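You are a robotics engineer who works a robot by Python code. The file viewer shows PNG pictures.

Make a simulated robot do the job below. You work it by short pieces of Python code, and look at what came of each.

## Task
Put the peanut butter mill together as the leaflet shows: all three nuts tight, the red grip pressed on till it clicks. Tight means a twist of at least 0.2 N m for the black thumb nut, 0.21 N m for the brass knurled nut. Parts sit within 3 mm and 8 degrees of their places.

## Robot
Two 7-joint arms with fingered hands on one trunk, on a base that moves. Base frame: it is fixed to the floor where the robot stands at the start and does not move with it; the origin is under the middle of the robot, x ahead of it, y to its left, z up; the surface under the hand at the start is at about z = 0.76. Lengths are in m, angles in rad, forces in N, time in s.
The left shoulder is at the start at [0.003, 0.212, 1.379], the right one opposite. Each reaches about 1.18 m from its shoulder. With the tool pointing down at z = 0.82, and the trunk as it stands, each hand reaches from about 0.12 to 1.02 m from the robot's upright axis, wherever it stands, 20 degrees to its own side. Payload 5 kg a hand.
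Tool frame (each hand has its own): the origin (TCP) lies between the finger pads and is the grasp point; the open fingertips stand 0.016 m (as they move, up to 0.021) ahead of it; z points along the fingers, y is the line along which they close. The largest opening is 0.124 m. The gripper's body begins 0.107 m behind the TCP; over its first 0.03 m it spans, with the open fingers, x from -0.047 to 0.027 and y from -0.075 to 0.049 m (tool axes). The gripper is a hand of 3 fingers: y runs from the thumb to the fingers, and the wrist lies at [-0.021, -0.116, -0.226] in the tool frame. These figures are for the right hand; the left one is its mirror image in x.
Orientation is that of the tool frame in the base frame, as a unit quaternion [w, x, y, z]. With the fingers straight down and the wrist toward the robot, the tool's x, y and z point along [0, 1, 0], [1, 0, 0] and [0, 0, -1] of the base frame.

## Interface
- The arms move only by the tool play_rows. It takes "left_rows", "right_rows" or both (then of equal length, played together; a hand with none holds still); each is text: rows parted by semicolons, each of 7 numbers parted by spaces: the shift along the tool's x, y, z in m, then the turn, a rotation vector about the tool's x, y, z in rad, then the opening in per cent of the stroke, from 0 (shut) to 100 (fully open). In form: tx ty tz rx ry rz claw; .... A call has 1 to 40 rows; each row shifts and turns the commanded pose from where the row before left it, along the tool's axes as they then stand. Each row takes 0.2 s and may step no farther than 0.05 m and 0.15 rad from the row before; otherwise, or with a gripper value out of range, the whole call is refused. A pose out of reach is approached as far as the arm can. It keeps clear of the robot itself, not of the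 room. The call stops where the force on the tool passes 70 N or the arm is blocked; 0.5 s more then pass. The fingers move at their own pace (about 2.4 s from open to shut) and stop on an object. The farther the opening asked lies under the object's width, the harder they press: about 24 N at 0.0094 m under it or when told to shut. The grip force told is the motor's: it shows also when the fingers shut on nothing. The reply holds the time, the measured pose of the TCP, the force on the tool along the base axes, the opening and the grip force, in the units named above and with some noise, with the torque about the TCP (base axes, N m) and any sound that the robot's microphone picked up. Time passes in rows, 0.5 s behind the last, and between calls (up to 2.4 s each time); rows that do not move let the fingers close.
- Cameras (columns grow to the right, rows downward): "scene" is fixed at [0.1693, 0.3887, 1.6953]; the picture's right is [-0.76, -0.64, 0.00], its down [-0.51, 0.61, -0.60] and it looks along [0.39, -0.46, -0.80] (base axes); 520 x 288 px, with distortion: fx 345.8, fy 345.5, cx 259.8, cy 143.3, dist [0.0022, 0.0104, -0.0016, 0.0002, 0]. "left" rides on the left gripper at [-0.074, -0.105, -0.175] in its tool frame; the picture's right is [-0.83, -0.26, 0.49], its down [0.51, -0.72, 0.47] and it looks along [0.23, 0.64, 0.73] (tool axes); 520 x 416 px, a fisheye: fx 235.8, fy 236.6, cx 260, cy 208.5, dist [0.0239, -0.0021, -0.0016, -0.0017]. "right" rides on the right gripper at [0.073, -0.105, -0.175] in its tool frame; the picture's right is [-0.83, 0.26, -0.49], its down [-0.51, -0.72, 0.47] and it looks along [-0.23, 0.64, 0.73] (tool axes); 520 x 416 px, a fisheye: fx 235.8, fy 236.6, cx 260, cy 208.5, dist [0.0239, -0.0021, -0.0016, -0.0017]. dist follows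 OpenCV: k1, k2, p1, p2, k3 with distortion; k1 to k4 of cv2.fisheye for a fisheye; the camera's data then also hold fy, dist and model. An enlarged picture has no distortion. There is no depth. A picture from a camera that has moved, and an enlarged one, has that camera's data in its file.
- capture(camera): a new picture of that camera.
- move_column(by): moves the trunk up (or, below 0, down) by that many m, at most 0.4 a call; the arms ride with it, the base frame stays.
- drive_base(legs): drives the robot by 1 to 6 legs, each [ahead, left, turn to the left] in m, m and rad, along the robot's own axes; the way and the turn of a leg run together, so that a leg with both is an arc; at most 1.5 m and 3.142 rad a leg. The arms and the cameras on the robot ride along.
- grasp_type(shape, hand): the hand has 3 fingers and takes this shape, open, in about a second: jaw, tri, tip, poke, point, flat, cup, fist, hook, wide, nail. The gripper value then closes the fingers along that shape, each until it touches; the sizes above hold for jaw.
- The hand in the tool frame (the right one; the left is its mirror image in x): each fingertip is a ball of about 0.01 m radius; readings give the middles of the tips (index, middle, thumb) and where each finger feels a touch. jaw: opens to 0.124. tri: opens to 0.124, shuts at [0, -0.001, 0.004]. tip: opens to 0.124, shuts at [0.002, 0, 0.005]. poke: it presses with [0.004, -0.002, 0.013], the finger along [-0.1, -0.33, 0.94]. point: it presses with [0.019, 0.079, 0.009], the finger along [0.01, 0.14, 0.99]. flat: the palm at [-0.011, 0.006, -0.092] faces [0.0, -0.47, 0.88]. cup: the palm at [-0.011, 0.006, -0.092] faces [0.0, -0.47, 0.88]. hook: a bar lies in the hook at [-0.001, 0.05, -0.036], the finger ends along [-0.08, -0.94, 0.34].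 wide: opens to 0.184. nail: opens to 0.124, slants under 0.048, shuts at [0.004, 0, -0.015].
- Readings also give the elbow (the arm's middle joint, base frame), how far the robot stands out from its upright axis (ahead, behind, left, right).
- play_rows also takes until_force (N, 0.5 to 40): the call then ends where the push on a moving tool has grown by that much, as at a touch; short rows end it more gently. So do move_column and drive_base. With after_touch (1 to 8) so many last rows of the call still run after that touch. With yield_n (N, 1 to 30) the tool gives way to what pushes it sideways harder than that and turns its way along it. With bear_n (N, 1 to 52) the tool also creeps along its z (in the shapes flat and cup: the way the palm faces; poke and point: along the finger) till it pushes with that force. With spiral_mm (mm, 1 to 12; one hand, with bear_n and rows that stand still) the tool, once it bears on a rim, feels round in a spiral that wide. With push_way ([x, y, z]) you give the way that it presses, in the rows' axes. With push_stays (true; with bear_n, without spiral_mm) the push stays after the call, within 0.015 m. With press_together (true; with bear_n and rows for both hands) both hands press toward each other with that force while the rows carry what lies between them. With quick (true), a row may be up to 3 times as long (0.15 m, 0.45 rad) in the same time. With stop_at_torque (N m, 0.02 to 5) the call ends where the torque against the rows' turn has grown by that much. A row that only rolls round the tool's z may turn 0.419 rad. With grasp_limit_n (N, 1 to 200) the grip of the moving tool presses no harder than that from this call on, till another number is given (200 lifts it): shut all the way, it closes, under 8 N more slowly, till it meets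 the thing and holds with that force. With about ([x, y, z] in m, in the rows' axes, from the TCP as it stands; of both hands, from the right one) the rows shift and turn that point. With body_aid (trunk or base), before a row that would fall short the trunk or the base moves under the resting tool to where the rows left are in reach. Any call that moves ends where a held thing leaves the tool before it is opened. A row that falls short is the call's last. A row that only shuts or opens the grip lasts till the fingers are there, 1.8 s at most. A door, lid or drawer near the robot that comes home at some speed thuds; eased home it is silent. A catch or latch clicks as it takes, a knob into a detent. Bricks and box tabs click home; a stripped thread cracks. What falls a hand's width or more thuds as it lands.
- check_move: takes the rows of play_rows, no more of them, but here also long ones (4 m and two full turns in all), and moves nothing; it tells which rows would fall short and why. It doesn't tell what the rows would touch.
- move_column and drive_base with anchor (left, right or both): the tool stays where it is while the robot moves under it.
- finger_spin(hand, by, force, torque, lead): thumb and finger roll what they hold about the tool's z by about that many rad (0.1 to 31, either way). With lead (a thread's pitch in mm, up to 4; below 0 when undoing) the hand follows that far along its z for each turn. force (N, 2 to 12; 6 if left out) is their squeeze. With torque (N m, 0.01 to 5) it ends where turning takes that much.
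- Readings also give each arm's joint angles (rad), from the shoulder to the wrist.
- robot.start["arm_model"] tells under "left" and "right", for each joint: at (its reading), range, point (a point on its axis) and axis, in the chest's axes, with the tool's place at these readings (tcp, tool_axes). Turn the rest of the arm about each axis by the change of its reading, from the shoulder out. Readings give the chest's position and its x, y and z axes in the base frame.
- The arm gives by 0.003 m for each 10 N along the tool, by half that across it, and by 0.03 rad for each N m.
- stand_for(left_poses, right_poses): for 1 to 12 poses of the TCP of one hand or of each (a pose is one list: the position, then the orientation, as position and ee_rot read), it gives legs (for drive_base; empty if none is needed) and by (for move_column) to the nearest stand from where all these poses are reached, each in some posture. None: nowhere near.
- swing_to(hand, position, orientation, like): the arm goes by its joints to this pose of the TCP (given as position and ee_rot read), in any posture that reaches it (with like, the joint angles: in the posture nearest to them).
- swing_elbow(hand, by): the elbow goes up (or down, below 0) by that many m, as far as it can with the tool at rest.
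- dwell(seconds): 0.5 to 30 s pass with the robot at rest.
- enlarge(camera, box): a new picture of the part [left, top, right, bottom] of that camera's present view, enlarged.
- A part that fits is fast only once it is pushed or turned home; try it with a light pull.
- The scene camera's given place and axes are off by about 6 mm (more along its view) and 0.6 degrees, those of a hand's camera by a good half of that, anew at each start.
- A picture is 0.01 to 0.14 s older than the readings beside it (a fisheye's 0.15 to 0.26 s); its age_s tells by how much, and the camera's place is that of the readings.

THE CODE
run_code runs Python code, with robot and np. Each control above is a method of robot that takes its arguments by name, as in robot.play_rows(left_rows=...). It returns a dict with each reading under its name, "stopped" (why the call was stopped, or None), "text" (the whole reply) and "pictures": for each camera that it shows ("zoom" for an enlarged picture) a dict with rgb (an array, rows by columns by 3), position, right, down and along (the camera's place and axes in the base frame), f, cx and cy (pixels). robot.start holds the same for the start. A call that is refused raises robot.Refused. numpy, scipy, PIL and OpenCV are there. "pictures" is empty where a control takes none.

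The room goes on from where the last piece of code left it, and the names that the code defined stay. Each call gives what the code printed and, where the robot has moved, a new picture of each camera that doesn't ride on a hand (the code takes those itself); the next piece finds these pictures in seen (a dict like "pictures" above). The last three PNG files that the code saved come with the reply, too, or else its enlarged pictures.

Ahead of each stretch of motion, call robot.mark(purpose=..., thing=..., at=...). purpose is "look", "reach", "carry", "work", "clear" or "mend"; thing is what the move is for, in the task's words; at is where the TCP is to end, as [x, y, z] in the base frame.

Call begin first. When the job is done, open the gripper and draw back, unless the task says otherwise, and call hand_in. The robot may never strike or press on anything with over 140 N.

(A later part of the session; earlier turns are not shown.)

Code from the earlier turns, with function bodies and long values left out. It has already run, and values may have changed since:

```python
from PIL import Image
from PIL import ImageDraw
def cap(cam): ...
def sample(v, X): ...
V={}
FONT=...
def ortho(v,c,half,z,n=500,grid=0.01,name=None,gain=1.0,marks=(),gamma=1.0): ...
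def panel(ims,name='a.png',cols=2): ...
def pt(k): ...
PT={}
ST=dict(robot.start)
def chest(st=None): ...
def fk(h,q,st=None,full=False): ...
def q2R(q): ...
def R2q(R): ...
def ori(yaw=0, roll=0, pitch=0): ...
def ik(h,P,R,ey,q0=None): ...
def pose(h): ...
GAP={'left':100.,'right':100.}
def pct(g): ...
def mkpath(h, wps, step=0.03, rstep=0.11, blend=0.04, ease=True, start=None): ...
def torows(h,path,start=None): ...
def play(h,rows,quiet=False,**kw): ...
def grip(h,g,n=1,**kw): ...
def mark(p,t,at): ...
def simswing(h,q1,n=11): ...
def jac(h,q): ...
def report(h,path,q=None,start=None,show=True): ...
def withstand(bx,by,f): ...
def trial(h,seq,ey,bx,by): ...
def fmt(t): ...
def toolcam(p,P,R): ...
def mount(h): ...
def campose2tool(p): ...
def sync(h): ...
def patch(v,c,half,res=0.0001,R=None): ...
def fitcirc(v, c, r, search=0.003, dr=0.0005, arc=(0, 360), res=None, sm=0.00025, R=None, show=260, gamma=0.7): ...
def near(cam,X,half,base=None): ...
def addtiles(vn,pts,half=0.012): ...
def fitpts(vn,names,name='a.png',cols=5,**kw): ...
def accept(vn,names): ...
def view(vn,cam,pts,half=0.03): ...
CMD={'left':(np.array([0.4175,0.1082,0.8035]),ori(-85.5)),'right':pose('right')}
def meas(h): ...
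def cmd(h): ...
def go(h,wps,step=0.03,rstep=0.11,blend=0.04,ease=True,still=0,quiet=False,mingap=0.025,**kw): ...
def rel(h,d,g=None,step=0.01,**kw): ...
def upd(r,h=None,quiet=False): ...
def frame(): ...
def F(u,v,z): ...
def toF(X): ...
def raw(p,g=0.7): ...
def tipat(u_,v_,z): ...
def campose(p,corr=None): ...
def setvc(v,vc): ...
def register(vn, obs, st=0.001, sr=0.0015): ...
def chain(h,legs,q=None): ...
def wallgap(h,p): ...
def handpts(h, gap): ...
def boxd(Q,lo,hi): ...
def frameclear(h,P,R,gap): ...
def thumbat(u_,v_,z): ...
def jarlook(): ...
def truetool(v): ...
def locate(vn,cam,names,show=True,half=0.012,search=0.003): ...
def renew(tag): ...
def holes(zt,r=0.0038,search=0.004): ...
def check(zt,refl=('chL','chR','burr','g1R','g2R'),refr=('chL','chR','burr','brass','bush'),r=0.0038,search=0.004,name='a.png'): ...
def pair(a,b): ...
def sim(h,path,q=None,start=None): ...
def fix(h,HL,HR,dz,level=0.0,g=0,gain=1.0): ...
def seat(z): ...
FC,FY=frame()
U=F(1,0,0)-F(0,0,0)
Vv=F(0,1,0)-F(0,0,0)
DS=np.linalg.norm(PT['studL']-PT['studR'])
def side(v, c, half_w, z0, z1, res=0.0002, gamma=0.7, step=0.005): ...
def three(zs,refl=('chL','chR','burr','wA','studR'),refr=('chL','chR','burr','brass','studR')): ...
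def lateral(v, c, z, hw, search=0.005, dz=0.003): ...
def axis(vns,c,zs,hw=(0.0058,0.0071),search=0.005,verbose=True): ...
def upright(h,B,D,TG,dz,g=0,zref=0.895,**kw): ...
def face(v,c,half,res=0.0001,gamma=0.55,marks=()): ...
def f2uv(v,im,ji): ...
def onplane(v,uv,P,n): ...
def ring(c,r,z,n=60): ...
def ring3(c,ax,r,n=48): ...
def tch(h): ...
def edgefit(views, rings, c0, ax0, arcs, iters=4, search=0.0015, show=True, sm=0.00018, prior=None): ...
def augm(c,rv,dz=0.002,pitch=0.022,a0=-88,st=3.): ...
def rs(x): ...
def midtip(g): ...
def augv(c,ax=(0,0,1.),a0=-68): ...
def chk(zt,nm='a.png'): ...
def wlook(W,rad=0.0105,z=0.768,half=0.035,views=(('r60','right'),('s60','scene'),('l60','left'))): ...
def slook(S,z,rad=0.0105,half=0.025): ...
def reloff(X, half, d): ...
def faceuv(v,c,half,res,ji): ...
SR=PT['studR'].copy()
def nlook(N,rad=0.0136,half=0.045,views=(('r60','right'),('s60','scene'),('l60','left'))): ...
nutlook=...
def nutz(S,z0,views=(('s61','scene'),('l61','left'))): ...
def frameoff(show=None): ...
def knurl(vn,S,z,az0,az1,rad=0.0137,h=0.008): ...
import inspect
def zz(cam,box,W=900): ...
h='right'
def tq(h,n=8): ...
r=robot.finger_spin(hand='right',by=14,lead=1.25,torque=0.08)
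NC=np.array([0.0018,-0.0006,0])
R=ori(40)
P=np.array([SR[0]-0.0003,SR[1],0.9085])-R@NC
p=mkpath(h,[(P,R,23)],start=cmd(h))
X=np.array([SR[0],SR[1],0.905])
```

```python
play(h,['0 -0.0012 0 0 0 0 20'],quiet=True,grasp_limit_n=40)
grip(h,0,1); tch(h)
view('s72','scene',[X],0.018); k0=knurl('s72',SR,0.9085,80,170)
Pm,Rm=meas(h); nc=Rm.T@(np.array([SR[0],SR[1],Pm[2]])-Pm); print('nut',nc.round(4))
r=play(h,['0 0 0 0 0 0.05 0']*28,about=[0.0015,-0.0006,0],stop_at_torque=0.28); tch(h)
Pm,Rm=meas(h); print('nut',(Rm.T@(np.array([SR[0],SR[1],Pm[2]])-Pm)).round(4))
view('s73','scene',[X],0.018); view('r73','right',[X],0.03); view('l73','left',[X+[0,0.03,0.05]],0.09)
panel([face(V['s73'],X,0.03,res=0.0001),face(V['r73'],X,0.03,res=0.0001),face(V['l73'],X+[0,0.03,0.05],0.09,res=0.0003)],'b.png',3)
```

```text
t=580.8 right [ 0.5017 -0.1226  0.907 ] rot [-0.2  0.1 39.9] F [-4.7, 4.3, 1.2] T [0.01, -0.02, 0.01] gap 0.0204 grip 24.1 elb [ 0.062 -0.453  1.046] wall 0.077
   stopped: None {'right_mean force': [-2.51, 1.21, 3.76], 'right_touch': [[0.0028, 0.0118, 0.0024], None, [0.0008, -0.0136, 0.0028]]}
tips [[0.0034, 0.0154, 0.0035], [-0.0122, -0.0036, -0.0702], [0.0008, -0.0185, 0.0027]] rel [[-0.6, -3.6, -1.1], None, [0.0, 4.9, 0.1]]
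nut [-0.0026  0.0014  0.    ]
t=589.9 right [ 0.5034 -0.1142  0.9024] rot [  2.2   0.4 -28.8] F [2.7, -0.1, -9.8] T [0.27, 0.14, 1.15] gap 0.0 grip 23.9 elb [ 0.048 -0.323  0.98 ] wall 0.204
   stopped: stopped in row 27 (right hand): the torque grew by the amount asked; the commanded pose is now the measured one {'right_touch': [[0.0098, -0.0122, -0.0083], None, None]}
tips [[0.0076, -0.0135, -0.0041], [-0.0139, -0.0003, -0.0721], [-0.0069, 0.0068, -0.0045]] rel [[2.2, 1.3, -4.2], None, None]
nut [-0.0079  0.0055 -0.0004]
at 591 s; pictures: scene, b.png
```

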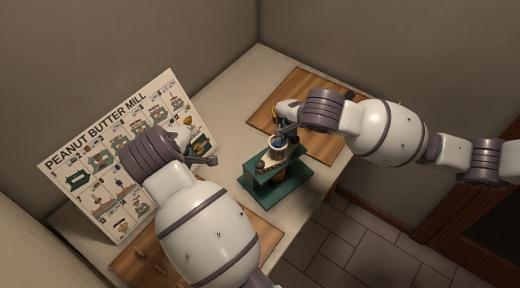

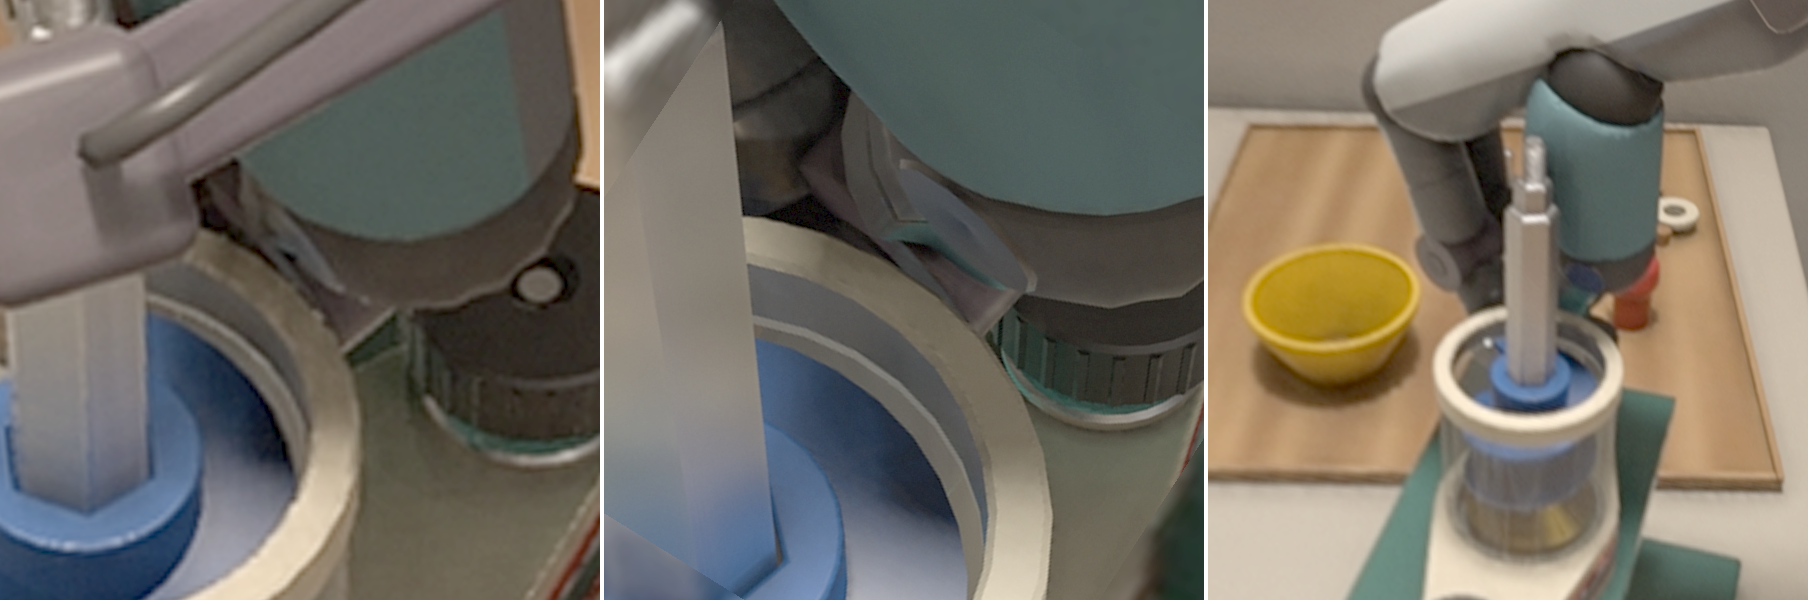

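```python
print(ST['text'])
C0=np.array([0.49,-0.05,0.85])
view('s74','scene',[C0],0.14); 
addtiles('s74',[C0+[a,b,c] for a in(-0.05,0.04) for b in(-0.07,0,0.07) for c in (-0.05,0.05)],0.05)
view('l74','left',[C0],0.14); addtiles('l74',[C0+[a,b,c] for a in(-0.04,0.04) for b in(-0.06,0.0,0.07) for c in (-0.04,0.05)],0.04)
view('r74','right',[C0],0.10)
panel([face(V['s74'],C0+[0,0,.02],0.17,res=0.0004),face(V['l74'],C0+[0,0,.02],0.17,res=0.0004)],'a.png',2)
panel([raw(cap('right')).resize((1040,832),Image.BICUBIC)],'b.png',1)
```

```text
t: 589.9
left_position: [0.6031, 0.1545, 0.9816]
left_ee_rot: [0.0, 0.913, 0.407, -0.002]
left_contact_force: [-0.8, -0.4, -0.2]
left_ft_torque: [0.03, 0.0, -0.02]
left_finger_gap: 0.0374
left_grasp_force: 0.1
left_shape: tip
left_fingertips: [[-0.0013, 0.0272, 0.0054], [0.0125, -0.0042, -0.0572], [-0.0006, -0.0295, 0.0035]]
left_joint angles: [0.803, 0.234, -0.19, 1.403, 0.674, -1.48, -0.504]
left_elbow: [0.1239, 0.3031, 1.0324]
right_position: [0.5034, -0.1142, 0.9024]
right_ee_rot: [-0.016, 0.861, 0.509, 0.011]
right_contact_force: [2.7, -0.1, -9.8]
right_ft_torque: [0.27, 0.14, 1.15]
right_finger_gap: 0.0
right_grasp_force: 23.9
right_shape: tip
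right_fingertips: [[0.0076, -0.0135, -0.0041], [-0.0139, -0.0003, -0.0721], [-0.0069, 0.0068, -0.0045]]
right_touch: [[0.0098, -0.0122, -0.0083], -, -]
right_joint angles: [0.614, 0.251, -0.576, 1.721, -0.054, -1.656, 1.025]
right_elbow: [0.0485, -0.323, 0.9795]
right joints allow a turn about the tool's z of: [1.222, -4.189]
trunk travel left (down, up): [-0.563, 0.001]
robot x, y, heading: [-0.203, -0.0158, -0.001]
stands out: [0.862, 0.26, 0.393, 0.398]
chest position: [-0.2165, -0.0155, 1.381]
chest axes: [[0.9925, -0.0003, -0.1219], [0.0005, 1.0, 0.0013], [0.1219, -0.0013, 0.9925]]
stops so far: 1
stopped in row 27 (right hand): the torque grew by the amount asked; the commanded pose is now the measured one
at 591 s; pictures: a.png, b.png
```

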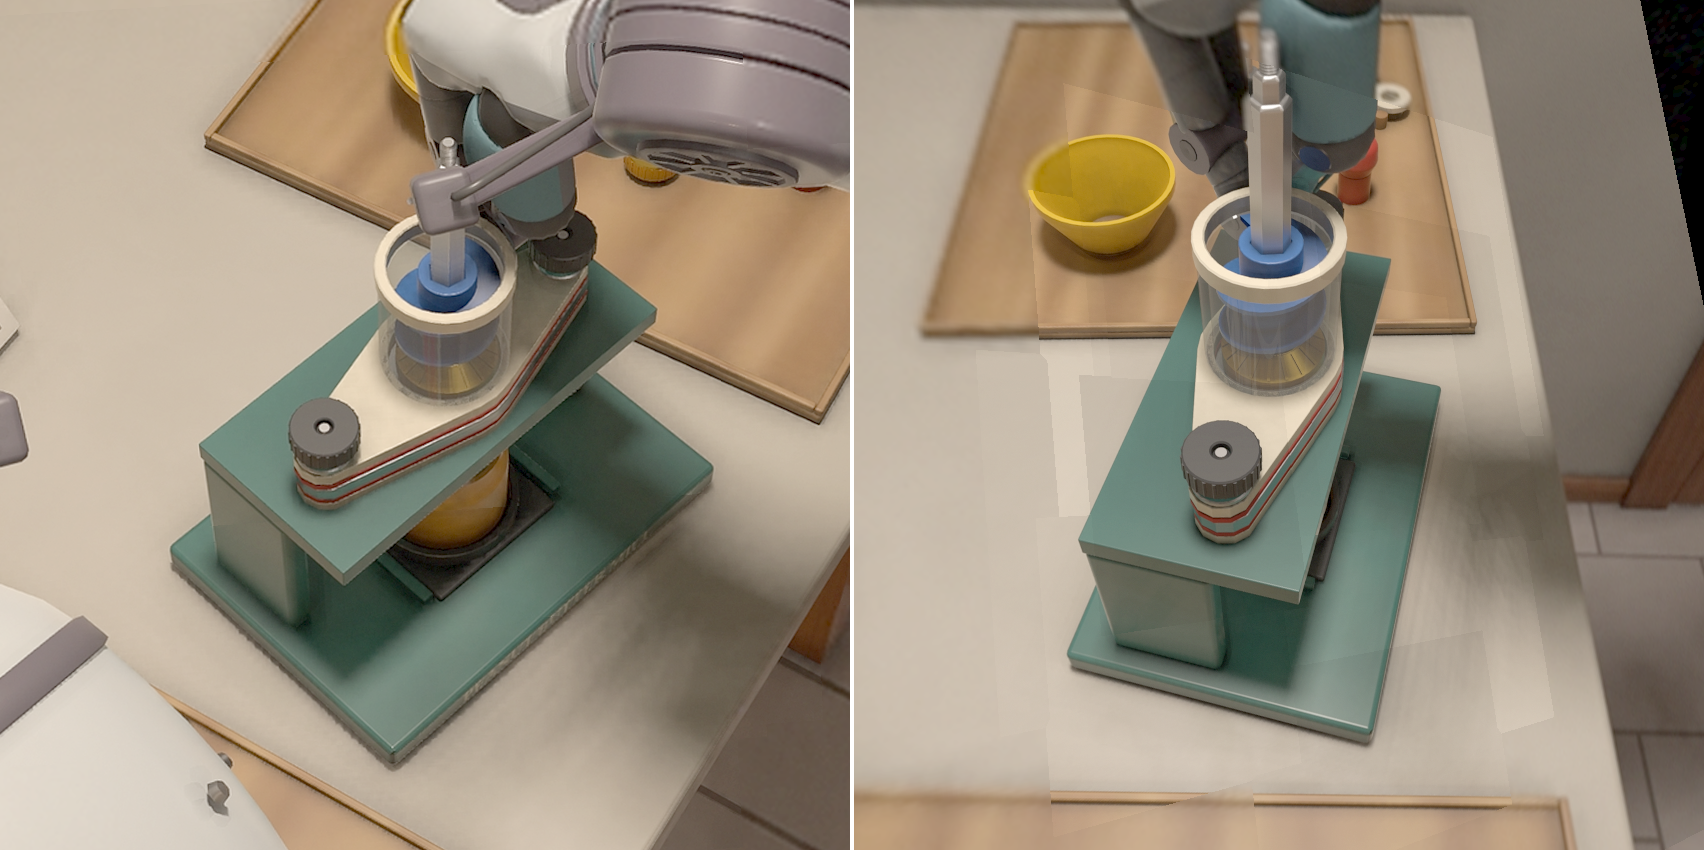

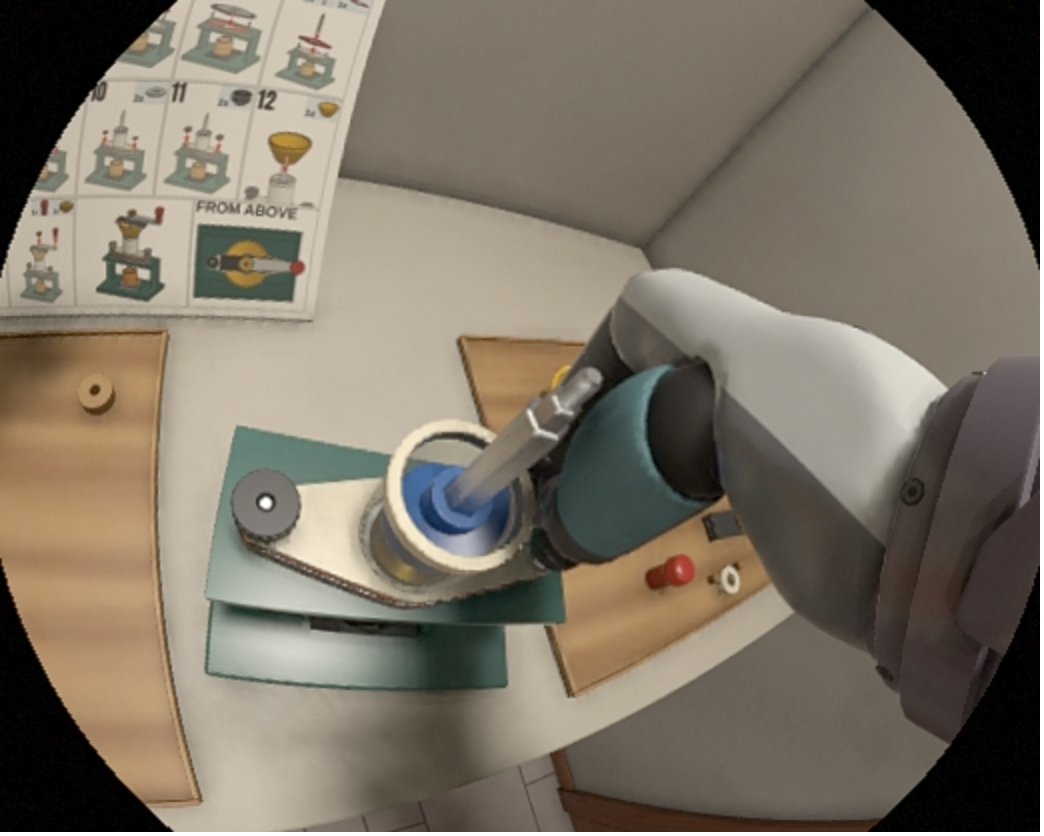

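```python
old=[PT[k] for k in('tFL','tFR','tBR','tBL','tFL')]
panel([ortho(V['s74'],[0.5,-0.055],(0.085,0.125),0.868,n=900,gamma=.7,marks=[old]),ortho(V['l74'],[0.5,-0.055],(0.085,0.125),0.868,n=900,gamma=.7,marks=[old])],'a.png',2)
ims=[]
for vn,c in(('s74',[0.512,0.005,0.909]),('l74',[0.512,0.005,0.909]),('s74',[0.483,-0.123,0.909])):
    ims.append(ortho(V[vn],c,0.025,0.909,n=500,gamma=.6))
panel(ims,'b.png',3)
```

```text
at 591 s; pictures: a.png, b.png
```

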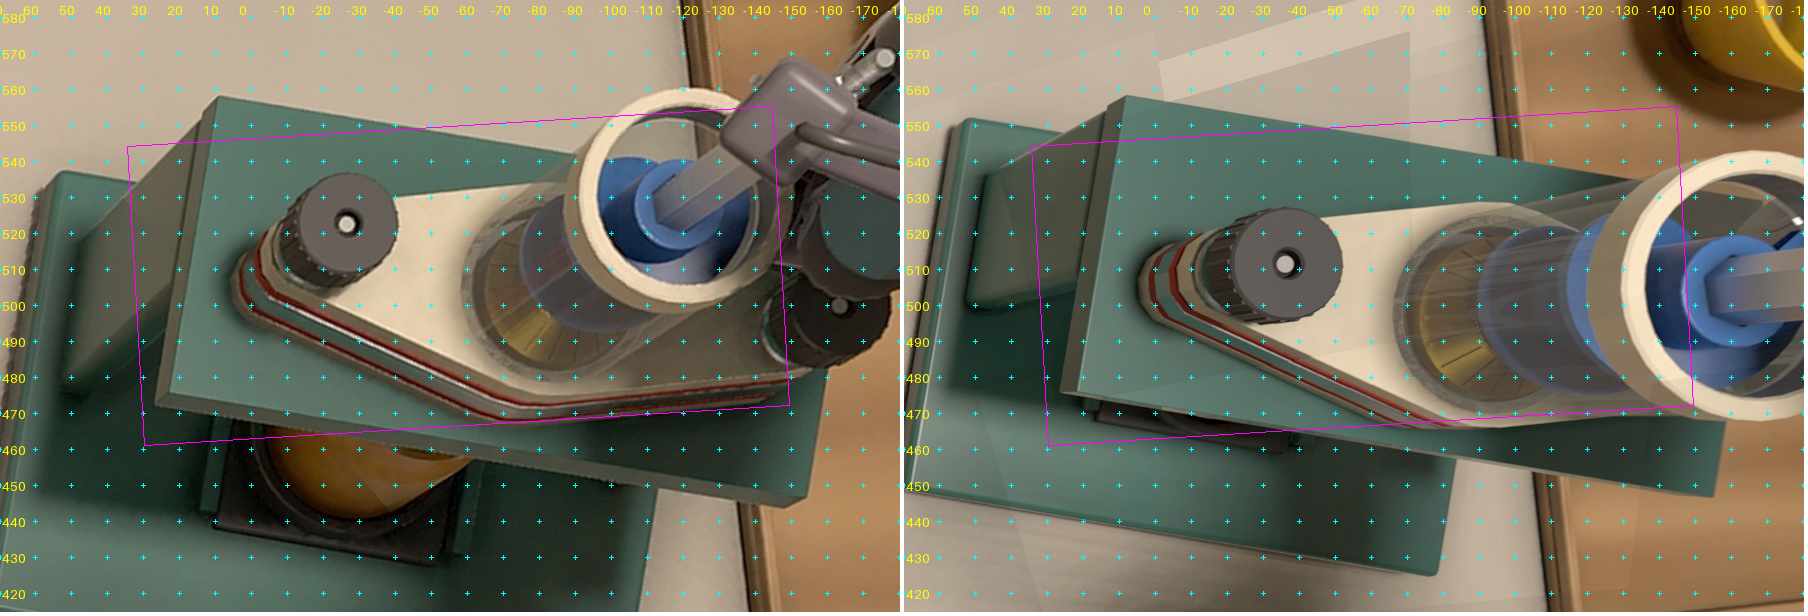

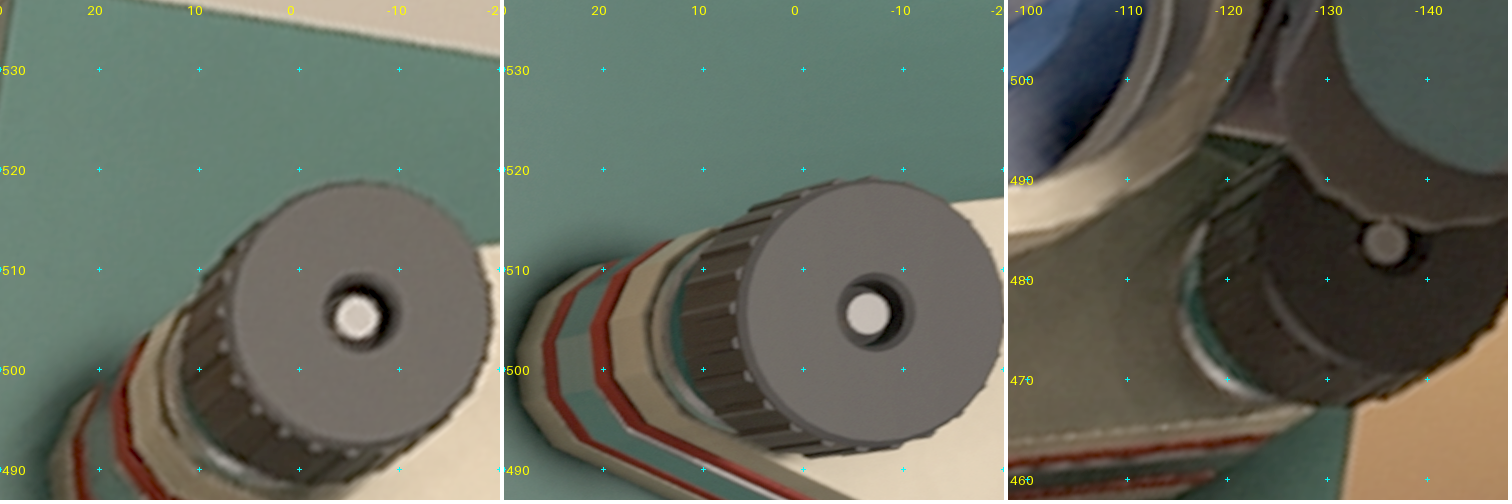

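```python
mark('mend','second black thumb nut',[0.49,-0.135,0.93])
r=play(h,['0 0 0 0 0 -0.04 0']*4+['0 0 0 0 0 0 0']*2); tch(h); print(ST['right_fingertips'])
X=np.array([0.49,-0.12,0.91])
view('s75','scene',[X],0.04); view('r75','right',[X],0.05); view('l75','left',[X+[0,0.03,0.03]],0.07)
panel([face(V['s75'],X,0.05,res=0.05/300),face(V['r75'],X,0.05,res=0.05/300),face(V['l75'],X+[0,0.03,0.03],0.07,res=0.07/300)],'b.png',3)
```

```text
t=592.4 right [ 0.502  -0.1173  0.9079] rot [  1.    0.2 -22.2] F [-6.2, -5.6, 3.3] T [0.02, 0.12, 0.19] gap 0.0 grip 23.6 elb [ 0.048 -0.342  0.986] wall 0.185
   stopped: None {'right_mean force': [-5.16, -6.09, 2.32]}
no touch
[[0.0067, -0.013, -0.0027], [-0.0139, -0.0007, -0.0729], [-0.0089, 0.0075, -0.0055]]
at 593 s; pictures: scene, b.png
```

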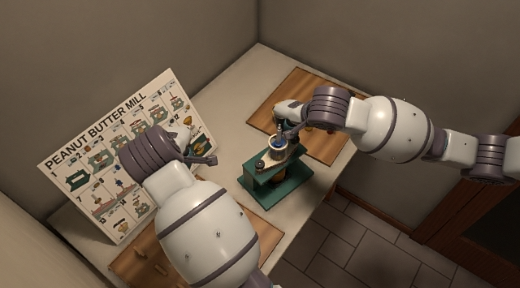

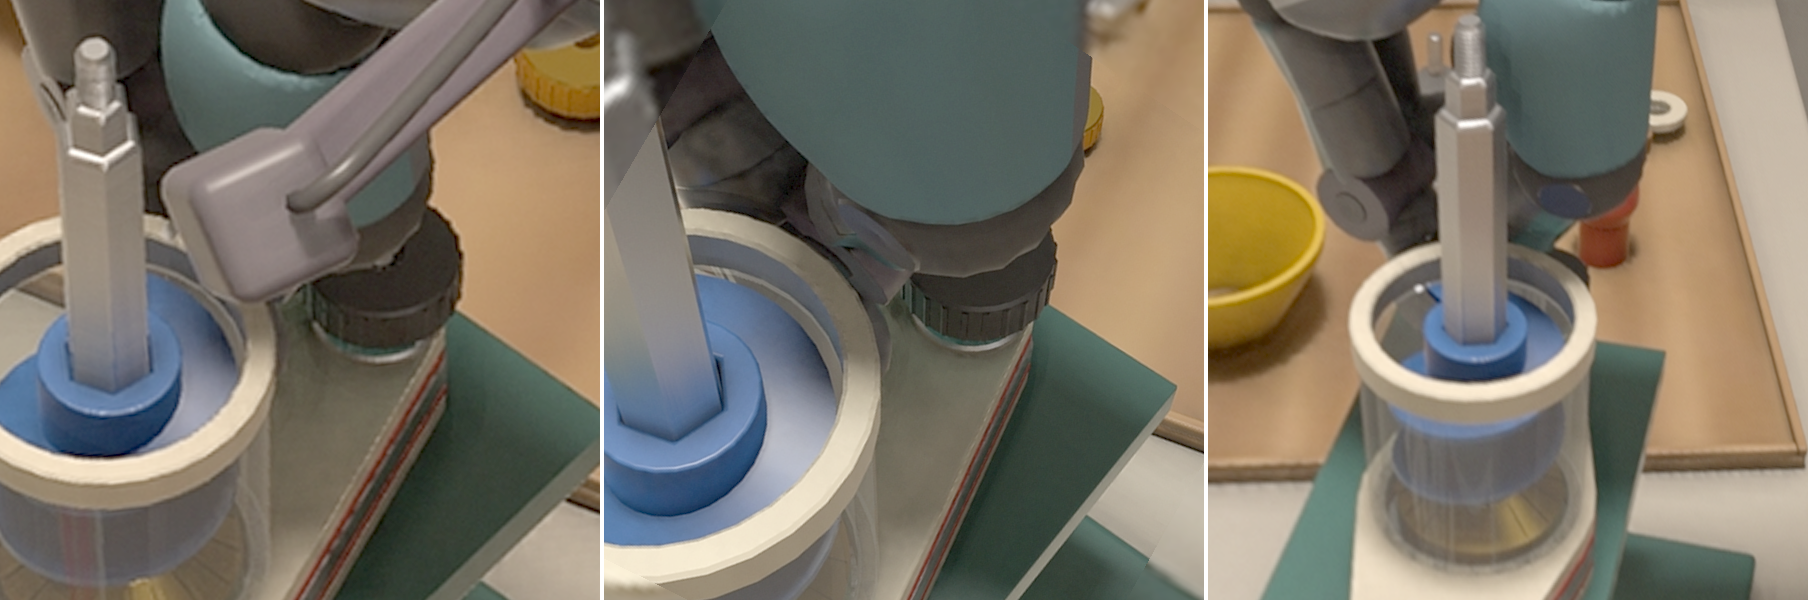

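```python
r=play(h,['-0.0008 0 -0.002 0 0 -0.02 0']*3+['-0.0005 0 -0.003 0 0 -0.02 0']*3+['0 0 0 0 0 0 0']*2,yield_n=3); tch(h); print(ST['right_fingertips'])
view('s75','scene',[X],0.04); view('r75','right',[X],0.05); view('l75','left',[X+[0,0.03,0.03]],0.07)
panel([face(V['s75'],X,0.05,res=0.05/300),face(V['r75'],X,0.05,res=0.05/300),face(V['l75'],X+[0,0.03,0.03],0.07,res=0.07/300)],'b.png',3)
```

```text
t=594.6 right [ 0.5016 -0.1195  0.9219] rot [  1.1  -0.2 -15.1] F [0.5, -0.4, -0.3] T [-0.01, -0.01, -0.04] gap 0.0 grip 24.2 elb [ 0.051 -0.358  0.988] wall 0.170
   stopped: None {'right_mean force': [0.16, 0.06, -0.11]}
no touch
[[0.0071, -0.0137, -0.004], [-0.0129, -0.0025, -0.0712], [-0.0065, 0.0101, -0.0052]]
at 595 s; pictures: scene, b.png
```

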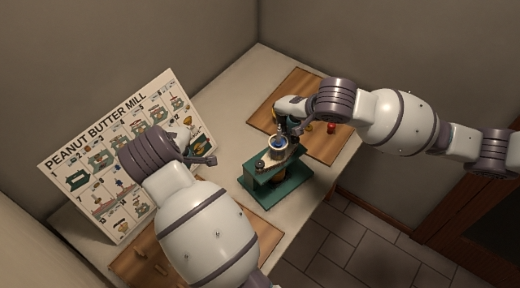

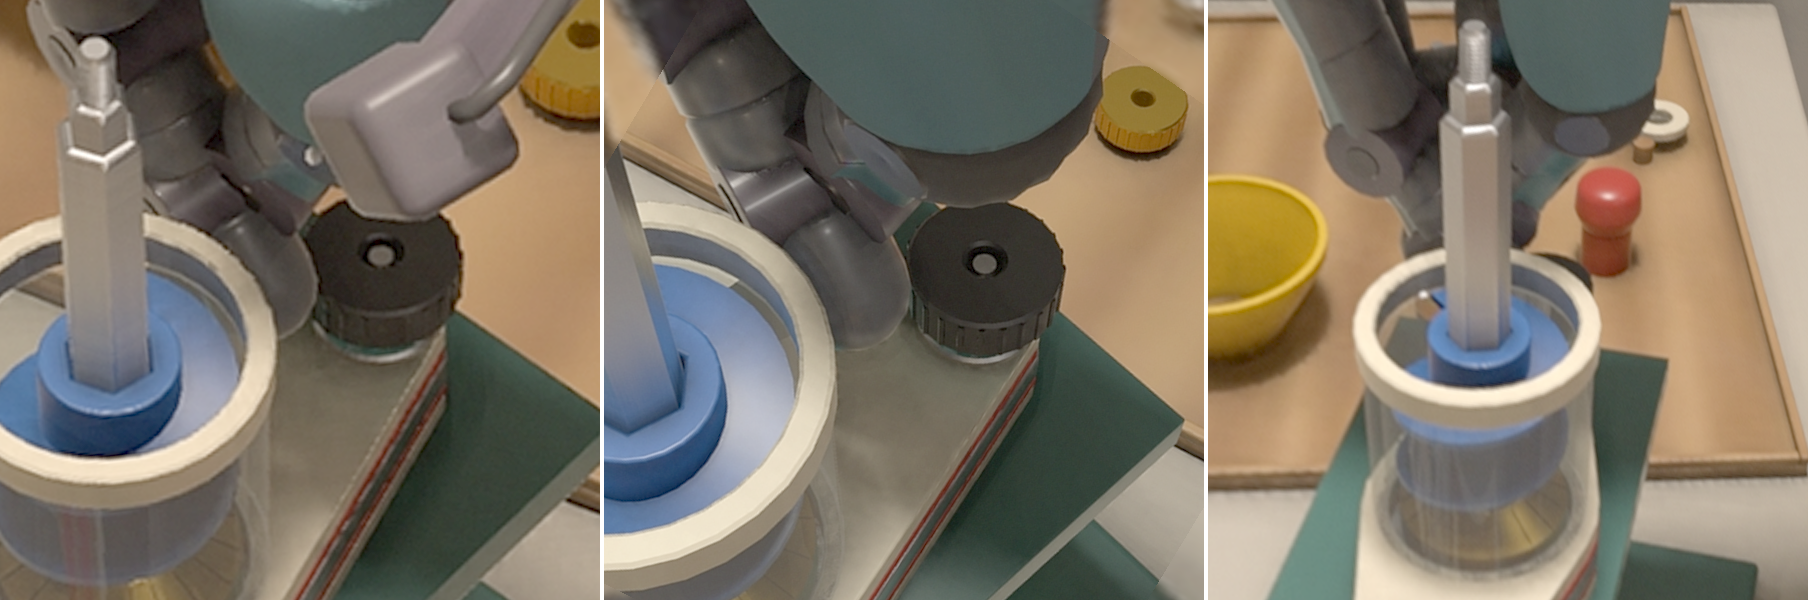

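```python
CMD[h]=meas(h)
SR=np.array([0.4838,-0.1362,0.9082]); SL=np.array([0.5055,-0.0062,0.9082])
R=ori(18); P=np.array([SR[0],SR[1],0.930])-R@np.array([0.002,-0.0006,0])
wps=[([0.494,-0.131,0.931],ori(-5),3),(P,R,24)]
p=mkpath(h,wps,step=0.006,start=cmd(h)); report(h,p,start=cmd(h))
go(h,wps,step=0.006,rstep=0.09,still=3); print(ST['right_fingertips'])
view('s76','scene',[C0],0.14); addtiles('s76',[SL,SR,[0.4946,-0.0712,1.01],[0.4946,-0.0712,0.95]],0.02)
addtiles('s76',[C0+[a,b,c] for a in(-0.05,0.04) for b in(-0.07,0,0.07) for c in (-0.05,0.05)],0.05)
view('l76','left',[C0],0.14); addtiles('l76',[C0+[a,b,c] for a in(-0.04,0.04) for b in(-0.06,0.0,0.07) for c in (-0.04,0.05)],0.04); addtiles('l76',[SL,[0.4946,-0.0712,1.01],[0.4946,-0.0712,0.95]],0.02)
view('r76','right',[C0+[0,-0.02,0]],0.10); addtiles('r76',[SL,SR],0.02)
ims=[]
for vn,S in(('s76',SL),('l76',SL),('r76',SL),('s76',SR),('r76',SR)):
    cc,r_,im=fitcirc(V[vn],[S[0],S[1],0.9082],0.0021,search=0.003,dr=0.0003,show=300); ims.append(im); print(vn,cc.round(4),round(r_,4))
panel(ims,'a.png',5)
panel([face(V['s76'],C0+[0,-0.02,.02],0.15,res=0.0004),face(V['r76'],C0+[0,-0.02,.02],0.15,res=0.0004)],'b.png',2)
```

```text
sim: rows 8 elbow gap 0.087 wrist gap 0.350 joint margin 0.44 end elbow [ 0.039 -0.439  1.019] q [ 0.63  0.51 -0.58  1.82  0.51 -1.34  0.35]
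t=597.1 right [ 0.4846 -0.1375  0.9308] rot [ 0.2 -0.1 17.7] F [0.3, -0.2, 0.0] T [0.01, -0.01, -0.03] gap 0.0274 grip 0.1 elb [ 0.034 -0.437  1.019] wall 0.088
   stopped: None {'right_mean force': [0.26, -0.54, 0.15]}
   meas-cmd mm [-0.4  0.4  0.8] deg [ 0.25 -0.04 -0.34]
[[0.0008, 0.0238, 0.0052], [-0.0116, -0.0041, -0.0568], [0.0002, -0.0255, 0.0027]]
s76 [ 0.5057 -0.0062  0.9082] 0.0022
l76 [ 0.5056 -0.0063  0.9082] 0.0021
r76 [ 0.5058 -0.0061  0.9082] 0.002
s76 [ 0.484  -0.1363  0.9082] 0.0021
r76 [ 0.4847 -0.1362  0.9082] 0.002
at 597 s; pictures: scene, a.png, b.png
```

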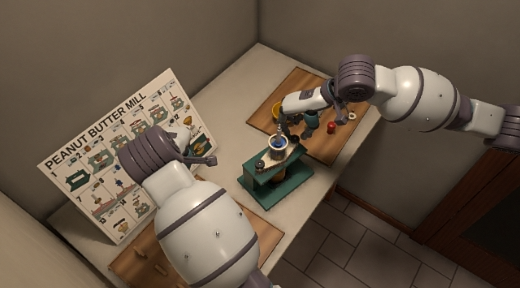

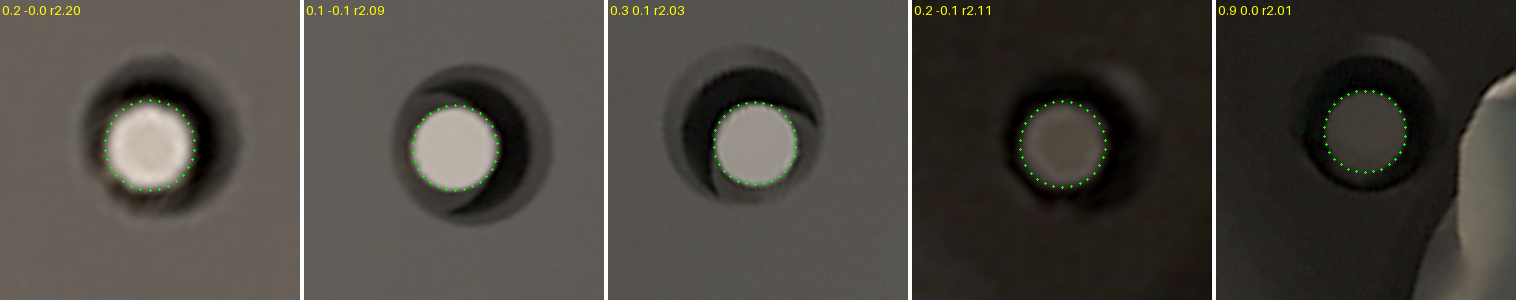

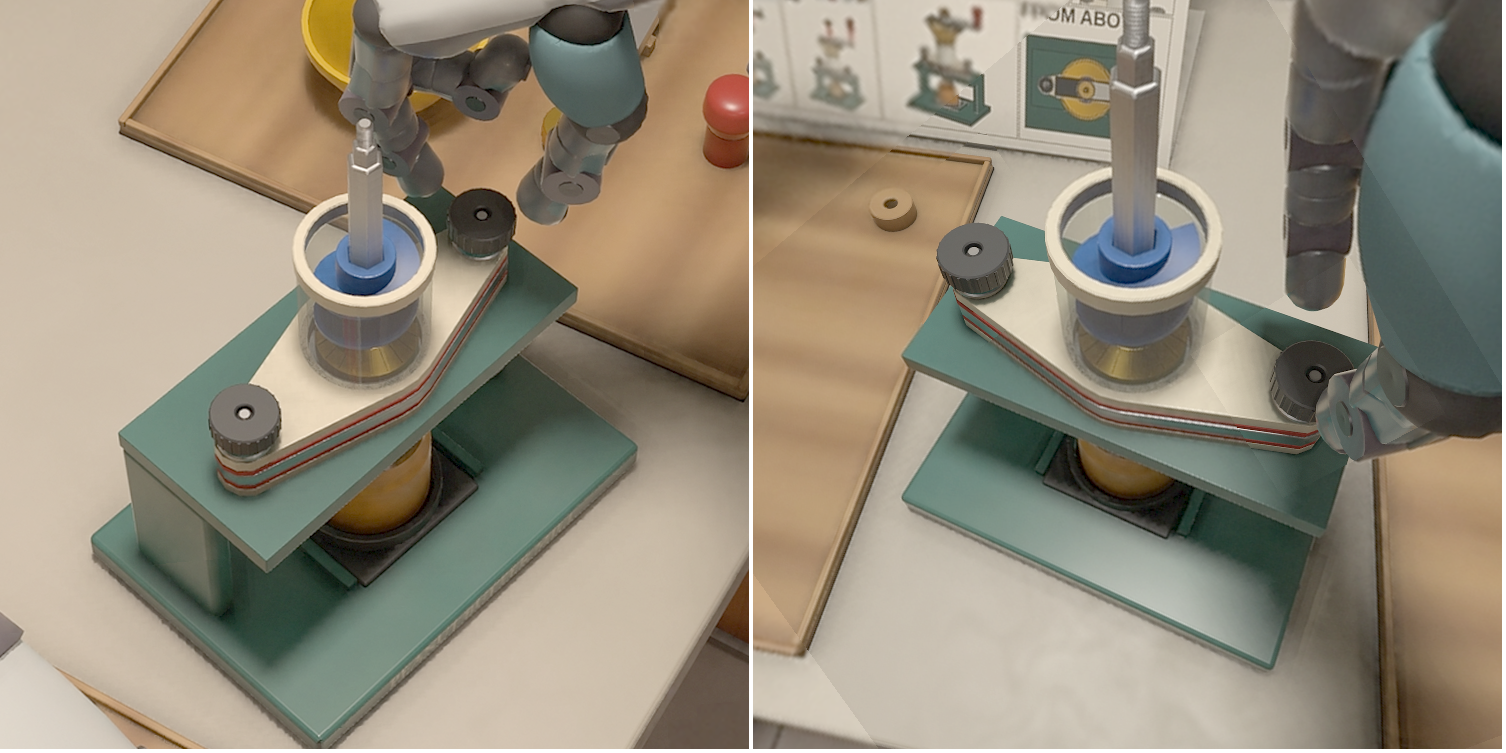

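```python
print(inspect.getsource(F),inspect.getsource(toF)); print(FC,FY,U,Vv,DS)
FC0,FY0,U0,Vv0=np.array(FC).copy(),FY,np.array(U).copy(),np.array(Vv).copy()
SL=np.array([0.5057,-0.0062,0.9082]); SR=np.array([0.4841,-0.1363,0.9082])
def forth(v,c,yaw,z,u0,u1,v0,v1,res=0.0002,gamma=.6,grid=0.01):
    a=np.radians(yaw); Uu=np.array([np.cos(a),np.sin(a),0]); W=np.array([-np.sin(a),np.cos(a),0])
    uu=np.arange(u1,u0,-res); vv=np.arange(v1,v0,-res)
    X=np.array([c[0],c[1],z])+uu[:,None,None]*Uu+vv[None,:,None]*W
    im=Image.fromarray((255*(sample(v,X)/255.)**gamma).astype(np.uint8)); d=ImageDraw.Draw(im)
    for u in np.arange(np.ceil(u0/grid),u1/grid)*grid:
        i=(u1-u)/res; d.text((2,i-7),'%.0f'%(u*1000),fill=(255,255,0),font=FONT)
        for w in np.arange(np.ceil(v0/grid),v1/grid)*grid:
            j=(v1-w)/res; d.line([j-2,i,j+2,i],fill=(0,255,255)); d.line([j,i-2,j,i+2],fill=(0,255,255))
    for w in np.arange(np.ceil(v0/grid),v1/grid)*grid: d.text(((v1-w)/res-10,2),'%.0f'%(w*1000),fill=(255,255,0),font=FONT)
    return im
FCn=(SL+SR)[:2]/2; FYn=np.degrees(np.arctan2(-(SL-SR)[0],(SL-SR)[1])); print(FCn,FYn)
print([k for k in V if k.startswith('s')])
ims=[forth(V[k],FC0,3.53,0.777,-0.06,0.02,-0.06,0.06) for k in('s58',)]+[forth(V[k],FCn,FYn,0.777,-0.06,0.02,-0.06,0.06) for k in('s76','r76')]
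panel(ims,'a.png',3)
```

```text
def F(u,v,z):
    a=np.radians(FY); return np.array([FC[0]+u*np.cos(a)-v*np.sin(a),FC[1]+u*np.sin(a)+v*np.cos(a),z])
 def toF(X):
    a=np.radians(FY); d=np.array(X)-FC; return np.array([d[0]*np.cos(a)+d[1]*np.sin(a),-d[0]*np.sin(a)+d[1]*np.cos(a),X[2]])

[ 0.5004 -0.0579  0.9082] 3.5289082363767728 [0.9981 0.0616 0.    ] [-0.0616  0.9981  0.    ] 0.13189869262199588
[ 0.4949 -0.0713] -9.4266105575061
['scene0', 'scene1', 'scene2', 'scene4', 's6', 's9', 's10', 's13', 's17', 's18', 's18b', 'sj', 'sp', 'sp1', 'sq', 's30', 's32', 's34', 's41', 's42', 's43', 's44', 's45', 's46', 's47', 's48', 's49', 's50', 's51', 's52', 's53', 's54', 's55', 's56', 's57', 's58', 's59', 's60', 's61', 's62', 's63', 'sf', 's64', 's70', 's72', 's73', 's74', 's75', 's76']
at 597 s; pictures: a.png
```

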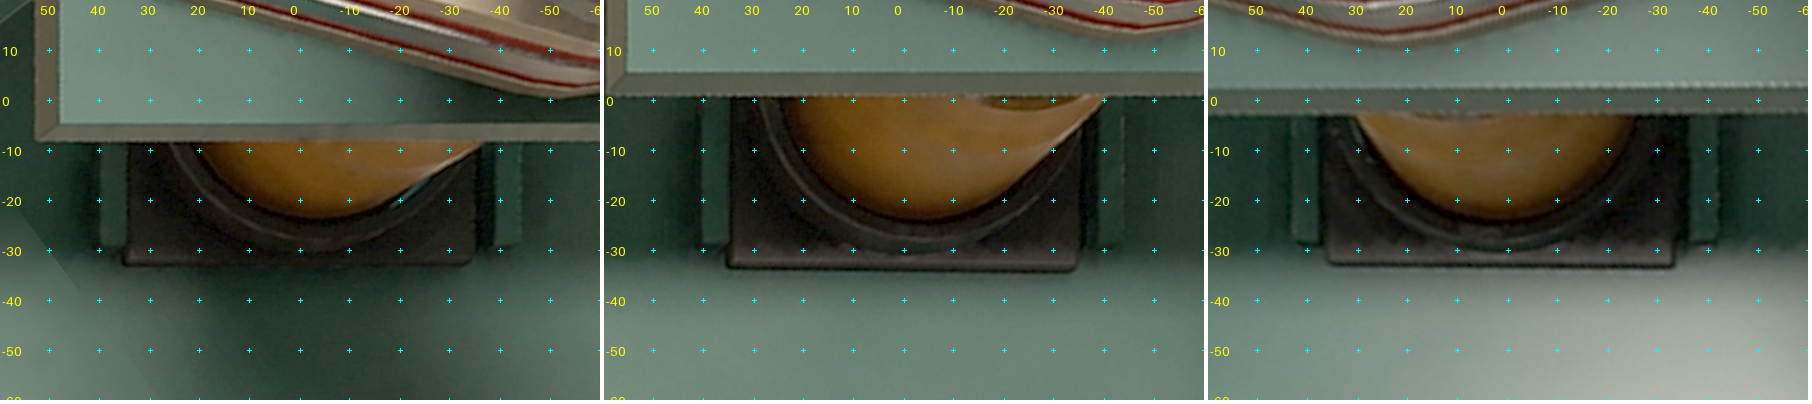

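```python
FC=np.array([FCn[0],FCn[1],0.9082]); FY=FYn; U=np.array([np.cos(np.radians(FY)),np.sin(np.radians(FY)),0]); Vv=np.array([-U[1],U[0],0])
def nutstate(S,h='right',show=True):
    Pm,Rm=meas(h); nc=Rm.T@(np.array([S[0],S[1],Pm[2]])-Pm); ft=np.array(ST[h+'_fingertips']); tx=(ft[0]+ft[2])/2
    Fw=np.array(ST[h+'_contact_force']); Tz=ST[h+'_ft_torque'][2]+np.cross(Pm-np.array([S[0],S[1],Pm[2]]),Fw)[2]
    yaw=np.degrees(np.arctan2(Rm[1,1],Rm[0,1]))
    if show: print('yaw %.1f z %.4f nut'%(yaw,Pm[2]),(nc[:2]*1000).round(1),'tips',(tx*1000).round(1),'e %.1f'%((tx[0]-nc[0])*1000),'F tool',(Rm.T@Fw).round(1),'Tz %.3f'%Tz,'gap',ST[h+'_finger_gap'],'grip',ST[h+'_grasp_force'])
    return nc,tx,Rm.T@Fw,Tz,yaw
CMD[h]=(meas(h)[0],ori(17.7))
mark('work','second black thumb nut',[SR[0],SR[1],0.909])
R=ori(24); P=np.array([SR[0],SR[1],0.9095])-R@np.array([0.002,-0.0008,0])
go(h,[(P+[0,0,0.012],R,24),(P,R,24)],step=0.007,blend=0.004,still=2,until_force=3,mingap=0.015)
nutstate(SR)
nutlook(SR,0.909,views=(('r61','right'),('s61','scene')))
```

```text
t=598.7 right [ 0.4852 -0.1391  0.909 ] rot [ 0.   0.  23.9] F [0.1, -0.1, -0.8] T [-0.02, -0.04, -0.03] gap 0.0275 grip 0.1 elb [ 0.034 -0.442  1.02 ] wall 0.082
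   stopped: None {'right_mean force': [0.05, -0.17, -0.06]}
   meas-cmd mm [-0.4 -1.3 -0.5] deg [ 0.    0.   -0.08]
yaw 23.9 z 0.9090 nut [3.  0.1] tips [ 0.5 -0.8  4. ] e -2.5 F tool [-0.1  0.1  0.8] Tz -0.030 gap 0.0275 grip 0.1
at 599 s; pictures: scene, a.png
```

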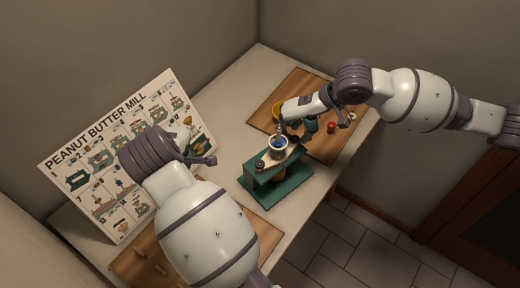

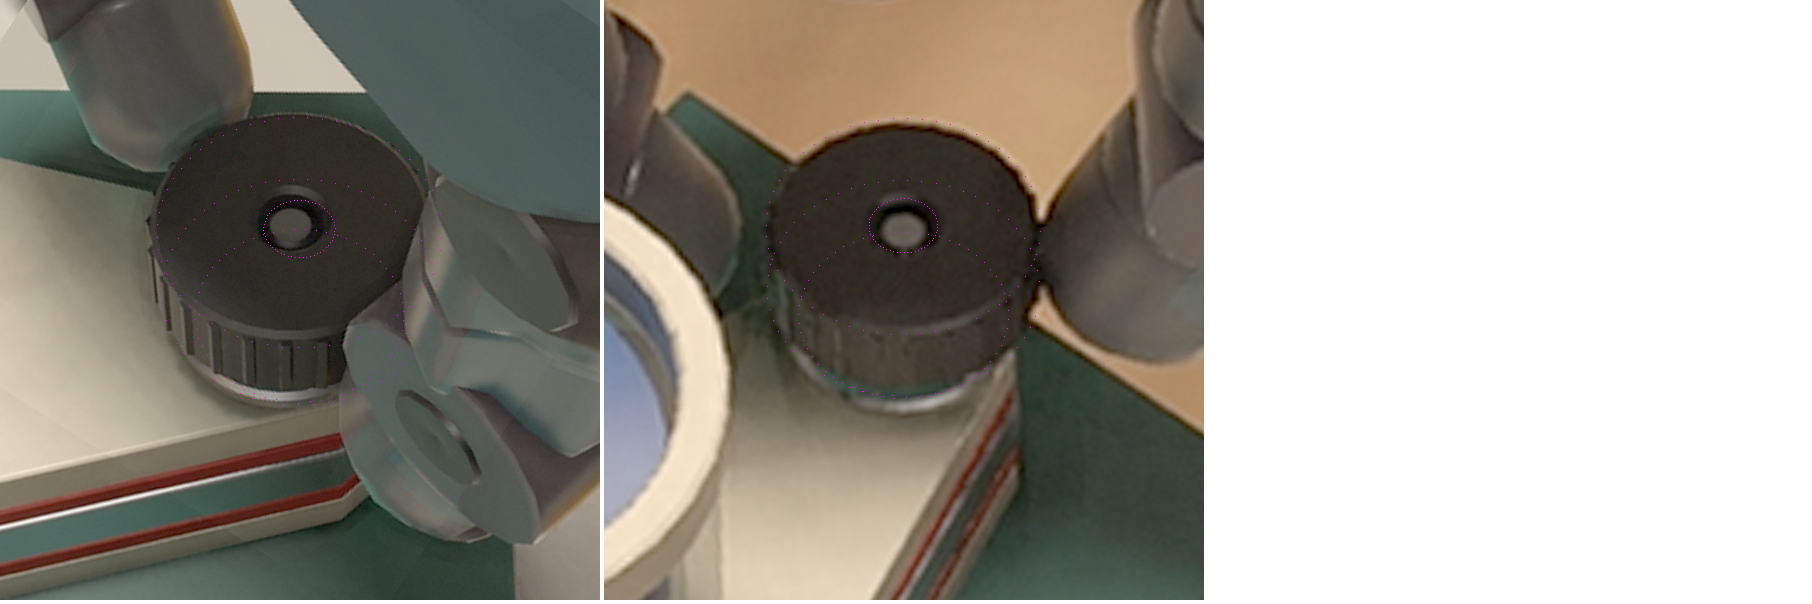

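```python
play(h,['0.0006 0 0 0 0 0 11','0 0 0 0 0 0 11','0 0 0 0 0 0 11'],grasp_limit_n=40); tch(h); nutstate(SR)
X=np.array([SR[0],SR[1],0.905]); view('s77','scene',[X],0.018); view('r77','right',[X],0.02)
panel([face(V['s77'],X,0.03,res=0.0001),face(V['r77'],X,0.03,res=0.0001)],'b.png',2)
```

```text
t=600.2 right [ 0.4853 -0.1388  0.9092] rot [ 0.1 -0.1 23.9] F [-0.4, -2.0, 0.3] T [0.01, -0.01, -0.06] gap 0.0198 grip 17.2 elb [ 0.033 -0.442  1.021] wall 0.082
   stopped: None {'right_mean force': [-0.25, -2.23, -0.13], 'right_touch': [[0.002, 0.0107, 0.0037], None, [-0.0003, -0.0137, 0.0034]]}
tips [[0.0029, 0.0156, 0.0033], [-0.0122, -0.004, -0.0681], [-0.0014, -0.0196, 0.0028]] rel [[-0.9, -4.9, 0.4], None, [1.1, 5.9, 0.6]]
yaw 23.9 z 0.9092 nut [ 2.8 -0.1] tips [ 0.7 -2.   3. ] e -2.0 F tool [-1.7 -1.2 -0.3] Tz -0.063 gap 0.0198 grip 17.2
at 600 s; pictures: scene, b.png
```

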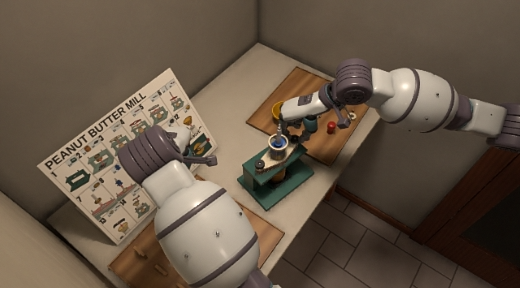

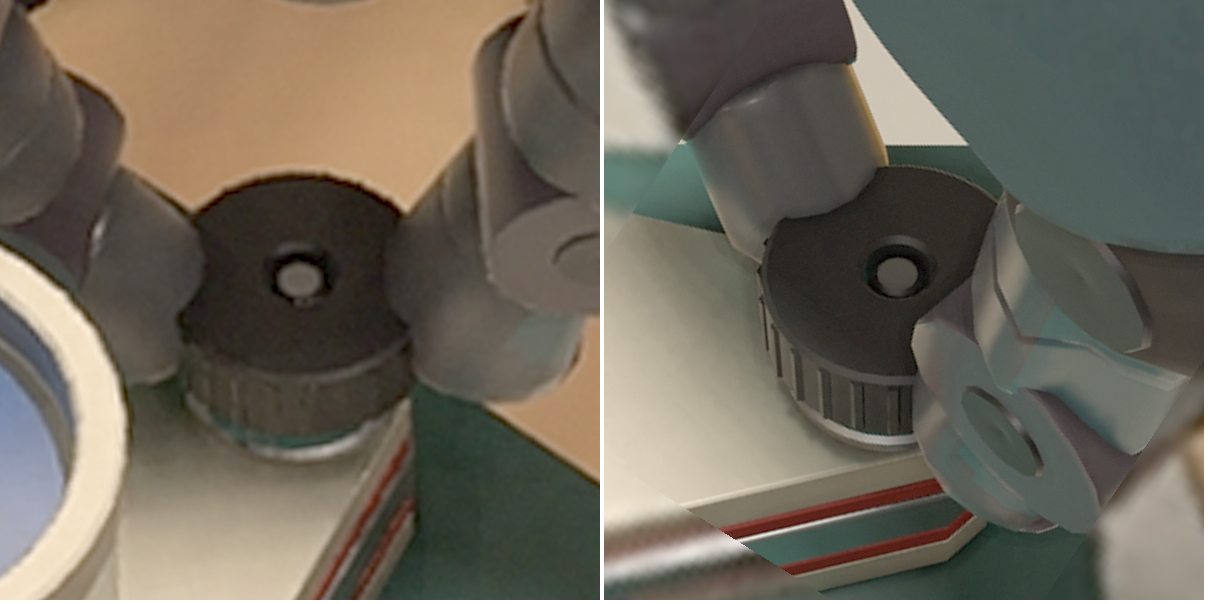

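```python
def tighten(S,target,yawmin,g=8,h='right',da=0.08,n=3,e0=-0.001):
    for it in range(8):
        nc,tx,Ft,Tz,yaw=nutstate(S,h,show=False); e=tx[0]-nc[0]
        dx=float(np.clip(-(e-e0)*0.6,-0.0015,0.0015)); dy=float(np.clip(Ft[1]*0.0001,-0.0007,0.0007))
        if yaw-np.degrees(da*n)<yawmin: print('end of stroke'); return
        play(h,['%.5f %.5f 0 0 0 %.3f %.1f'%(dx/n,dy/n,da,g)]*n,about=[float(np.clip(nc[0],-.001,.004)),-0.0006,0],quiet=True)
        nc,tx,Ft,Tz,yaw=nutstate(S,h); e=tx[0]-nc[0]
        if ST['stopped']: print(ST['stopped']); return
        if Tz>=target: print('tight'); return
        if abs(e-e0)>0.0035 or abs(Ft[0])>7 or ST[h+'_grasp_force']<17: print('off centre'); return
tighten(SR,0.265,-48)
tch(h); view('s78','scene',[X],0.018); view('r78','right',[X],0.02)
panel([face(V['s78'],X,0.03,res=0.0001),face(V['r78'],X,0.03,res=0.0001)],'b.png',2)
```

```text
yaw 10.7 z 0.9092 nut [ 2.4 -0.5] tips [-0.6 -2.   2.8] e -3.1 F tool [-2.6 -0.9  0.3] Tz 0.077 gap 0.0189 grip 22.6
yaw -3.2 z 0.9094 nut [ 3.  -0.8] tips [-0.8 -2.2  3.6] e -3.7 F tool [-5.1  0.9  0. ] Tz 0.229 gap 0.018 grip 22.2
yaw -17.0 z 0.9093 nut [-3.3  1. ] tips [7.6 1.5 2.4] e 11.0 F tool [ 5.1  2.5 -0.1] Tz -0.034 gap 0.0193 grip 23.3
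off centre
tips [[0.0032, 0.0159, 0.0039], [-0.0125, -0.0009, -0.0704], [0.0121, -0.0129, 0.001]] rel [[-0.4, -4.1, 0.3], None, [-5.5, 4.6, 0.7]]
at 604 s; pictures: scene, b.png
```

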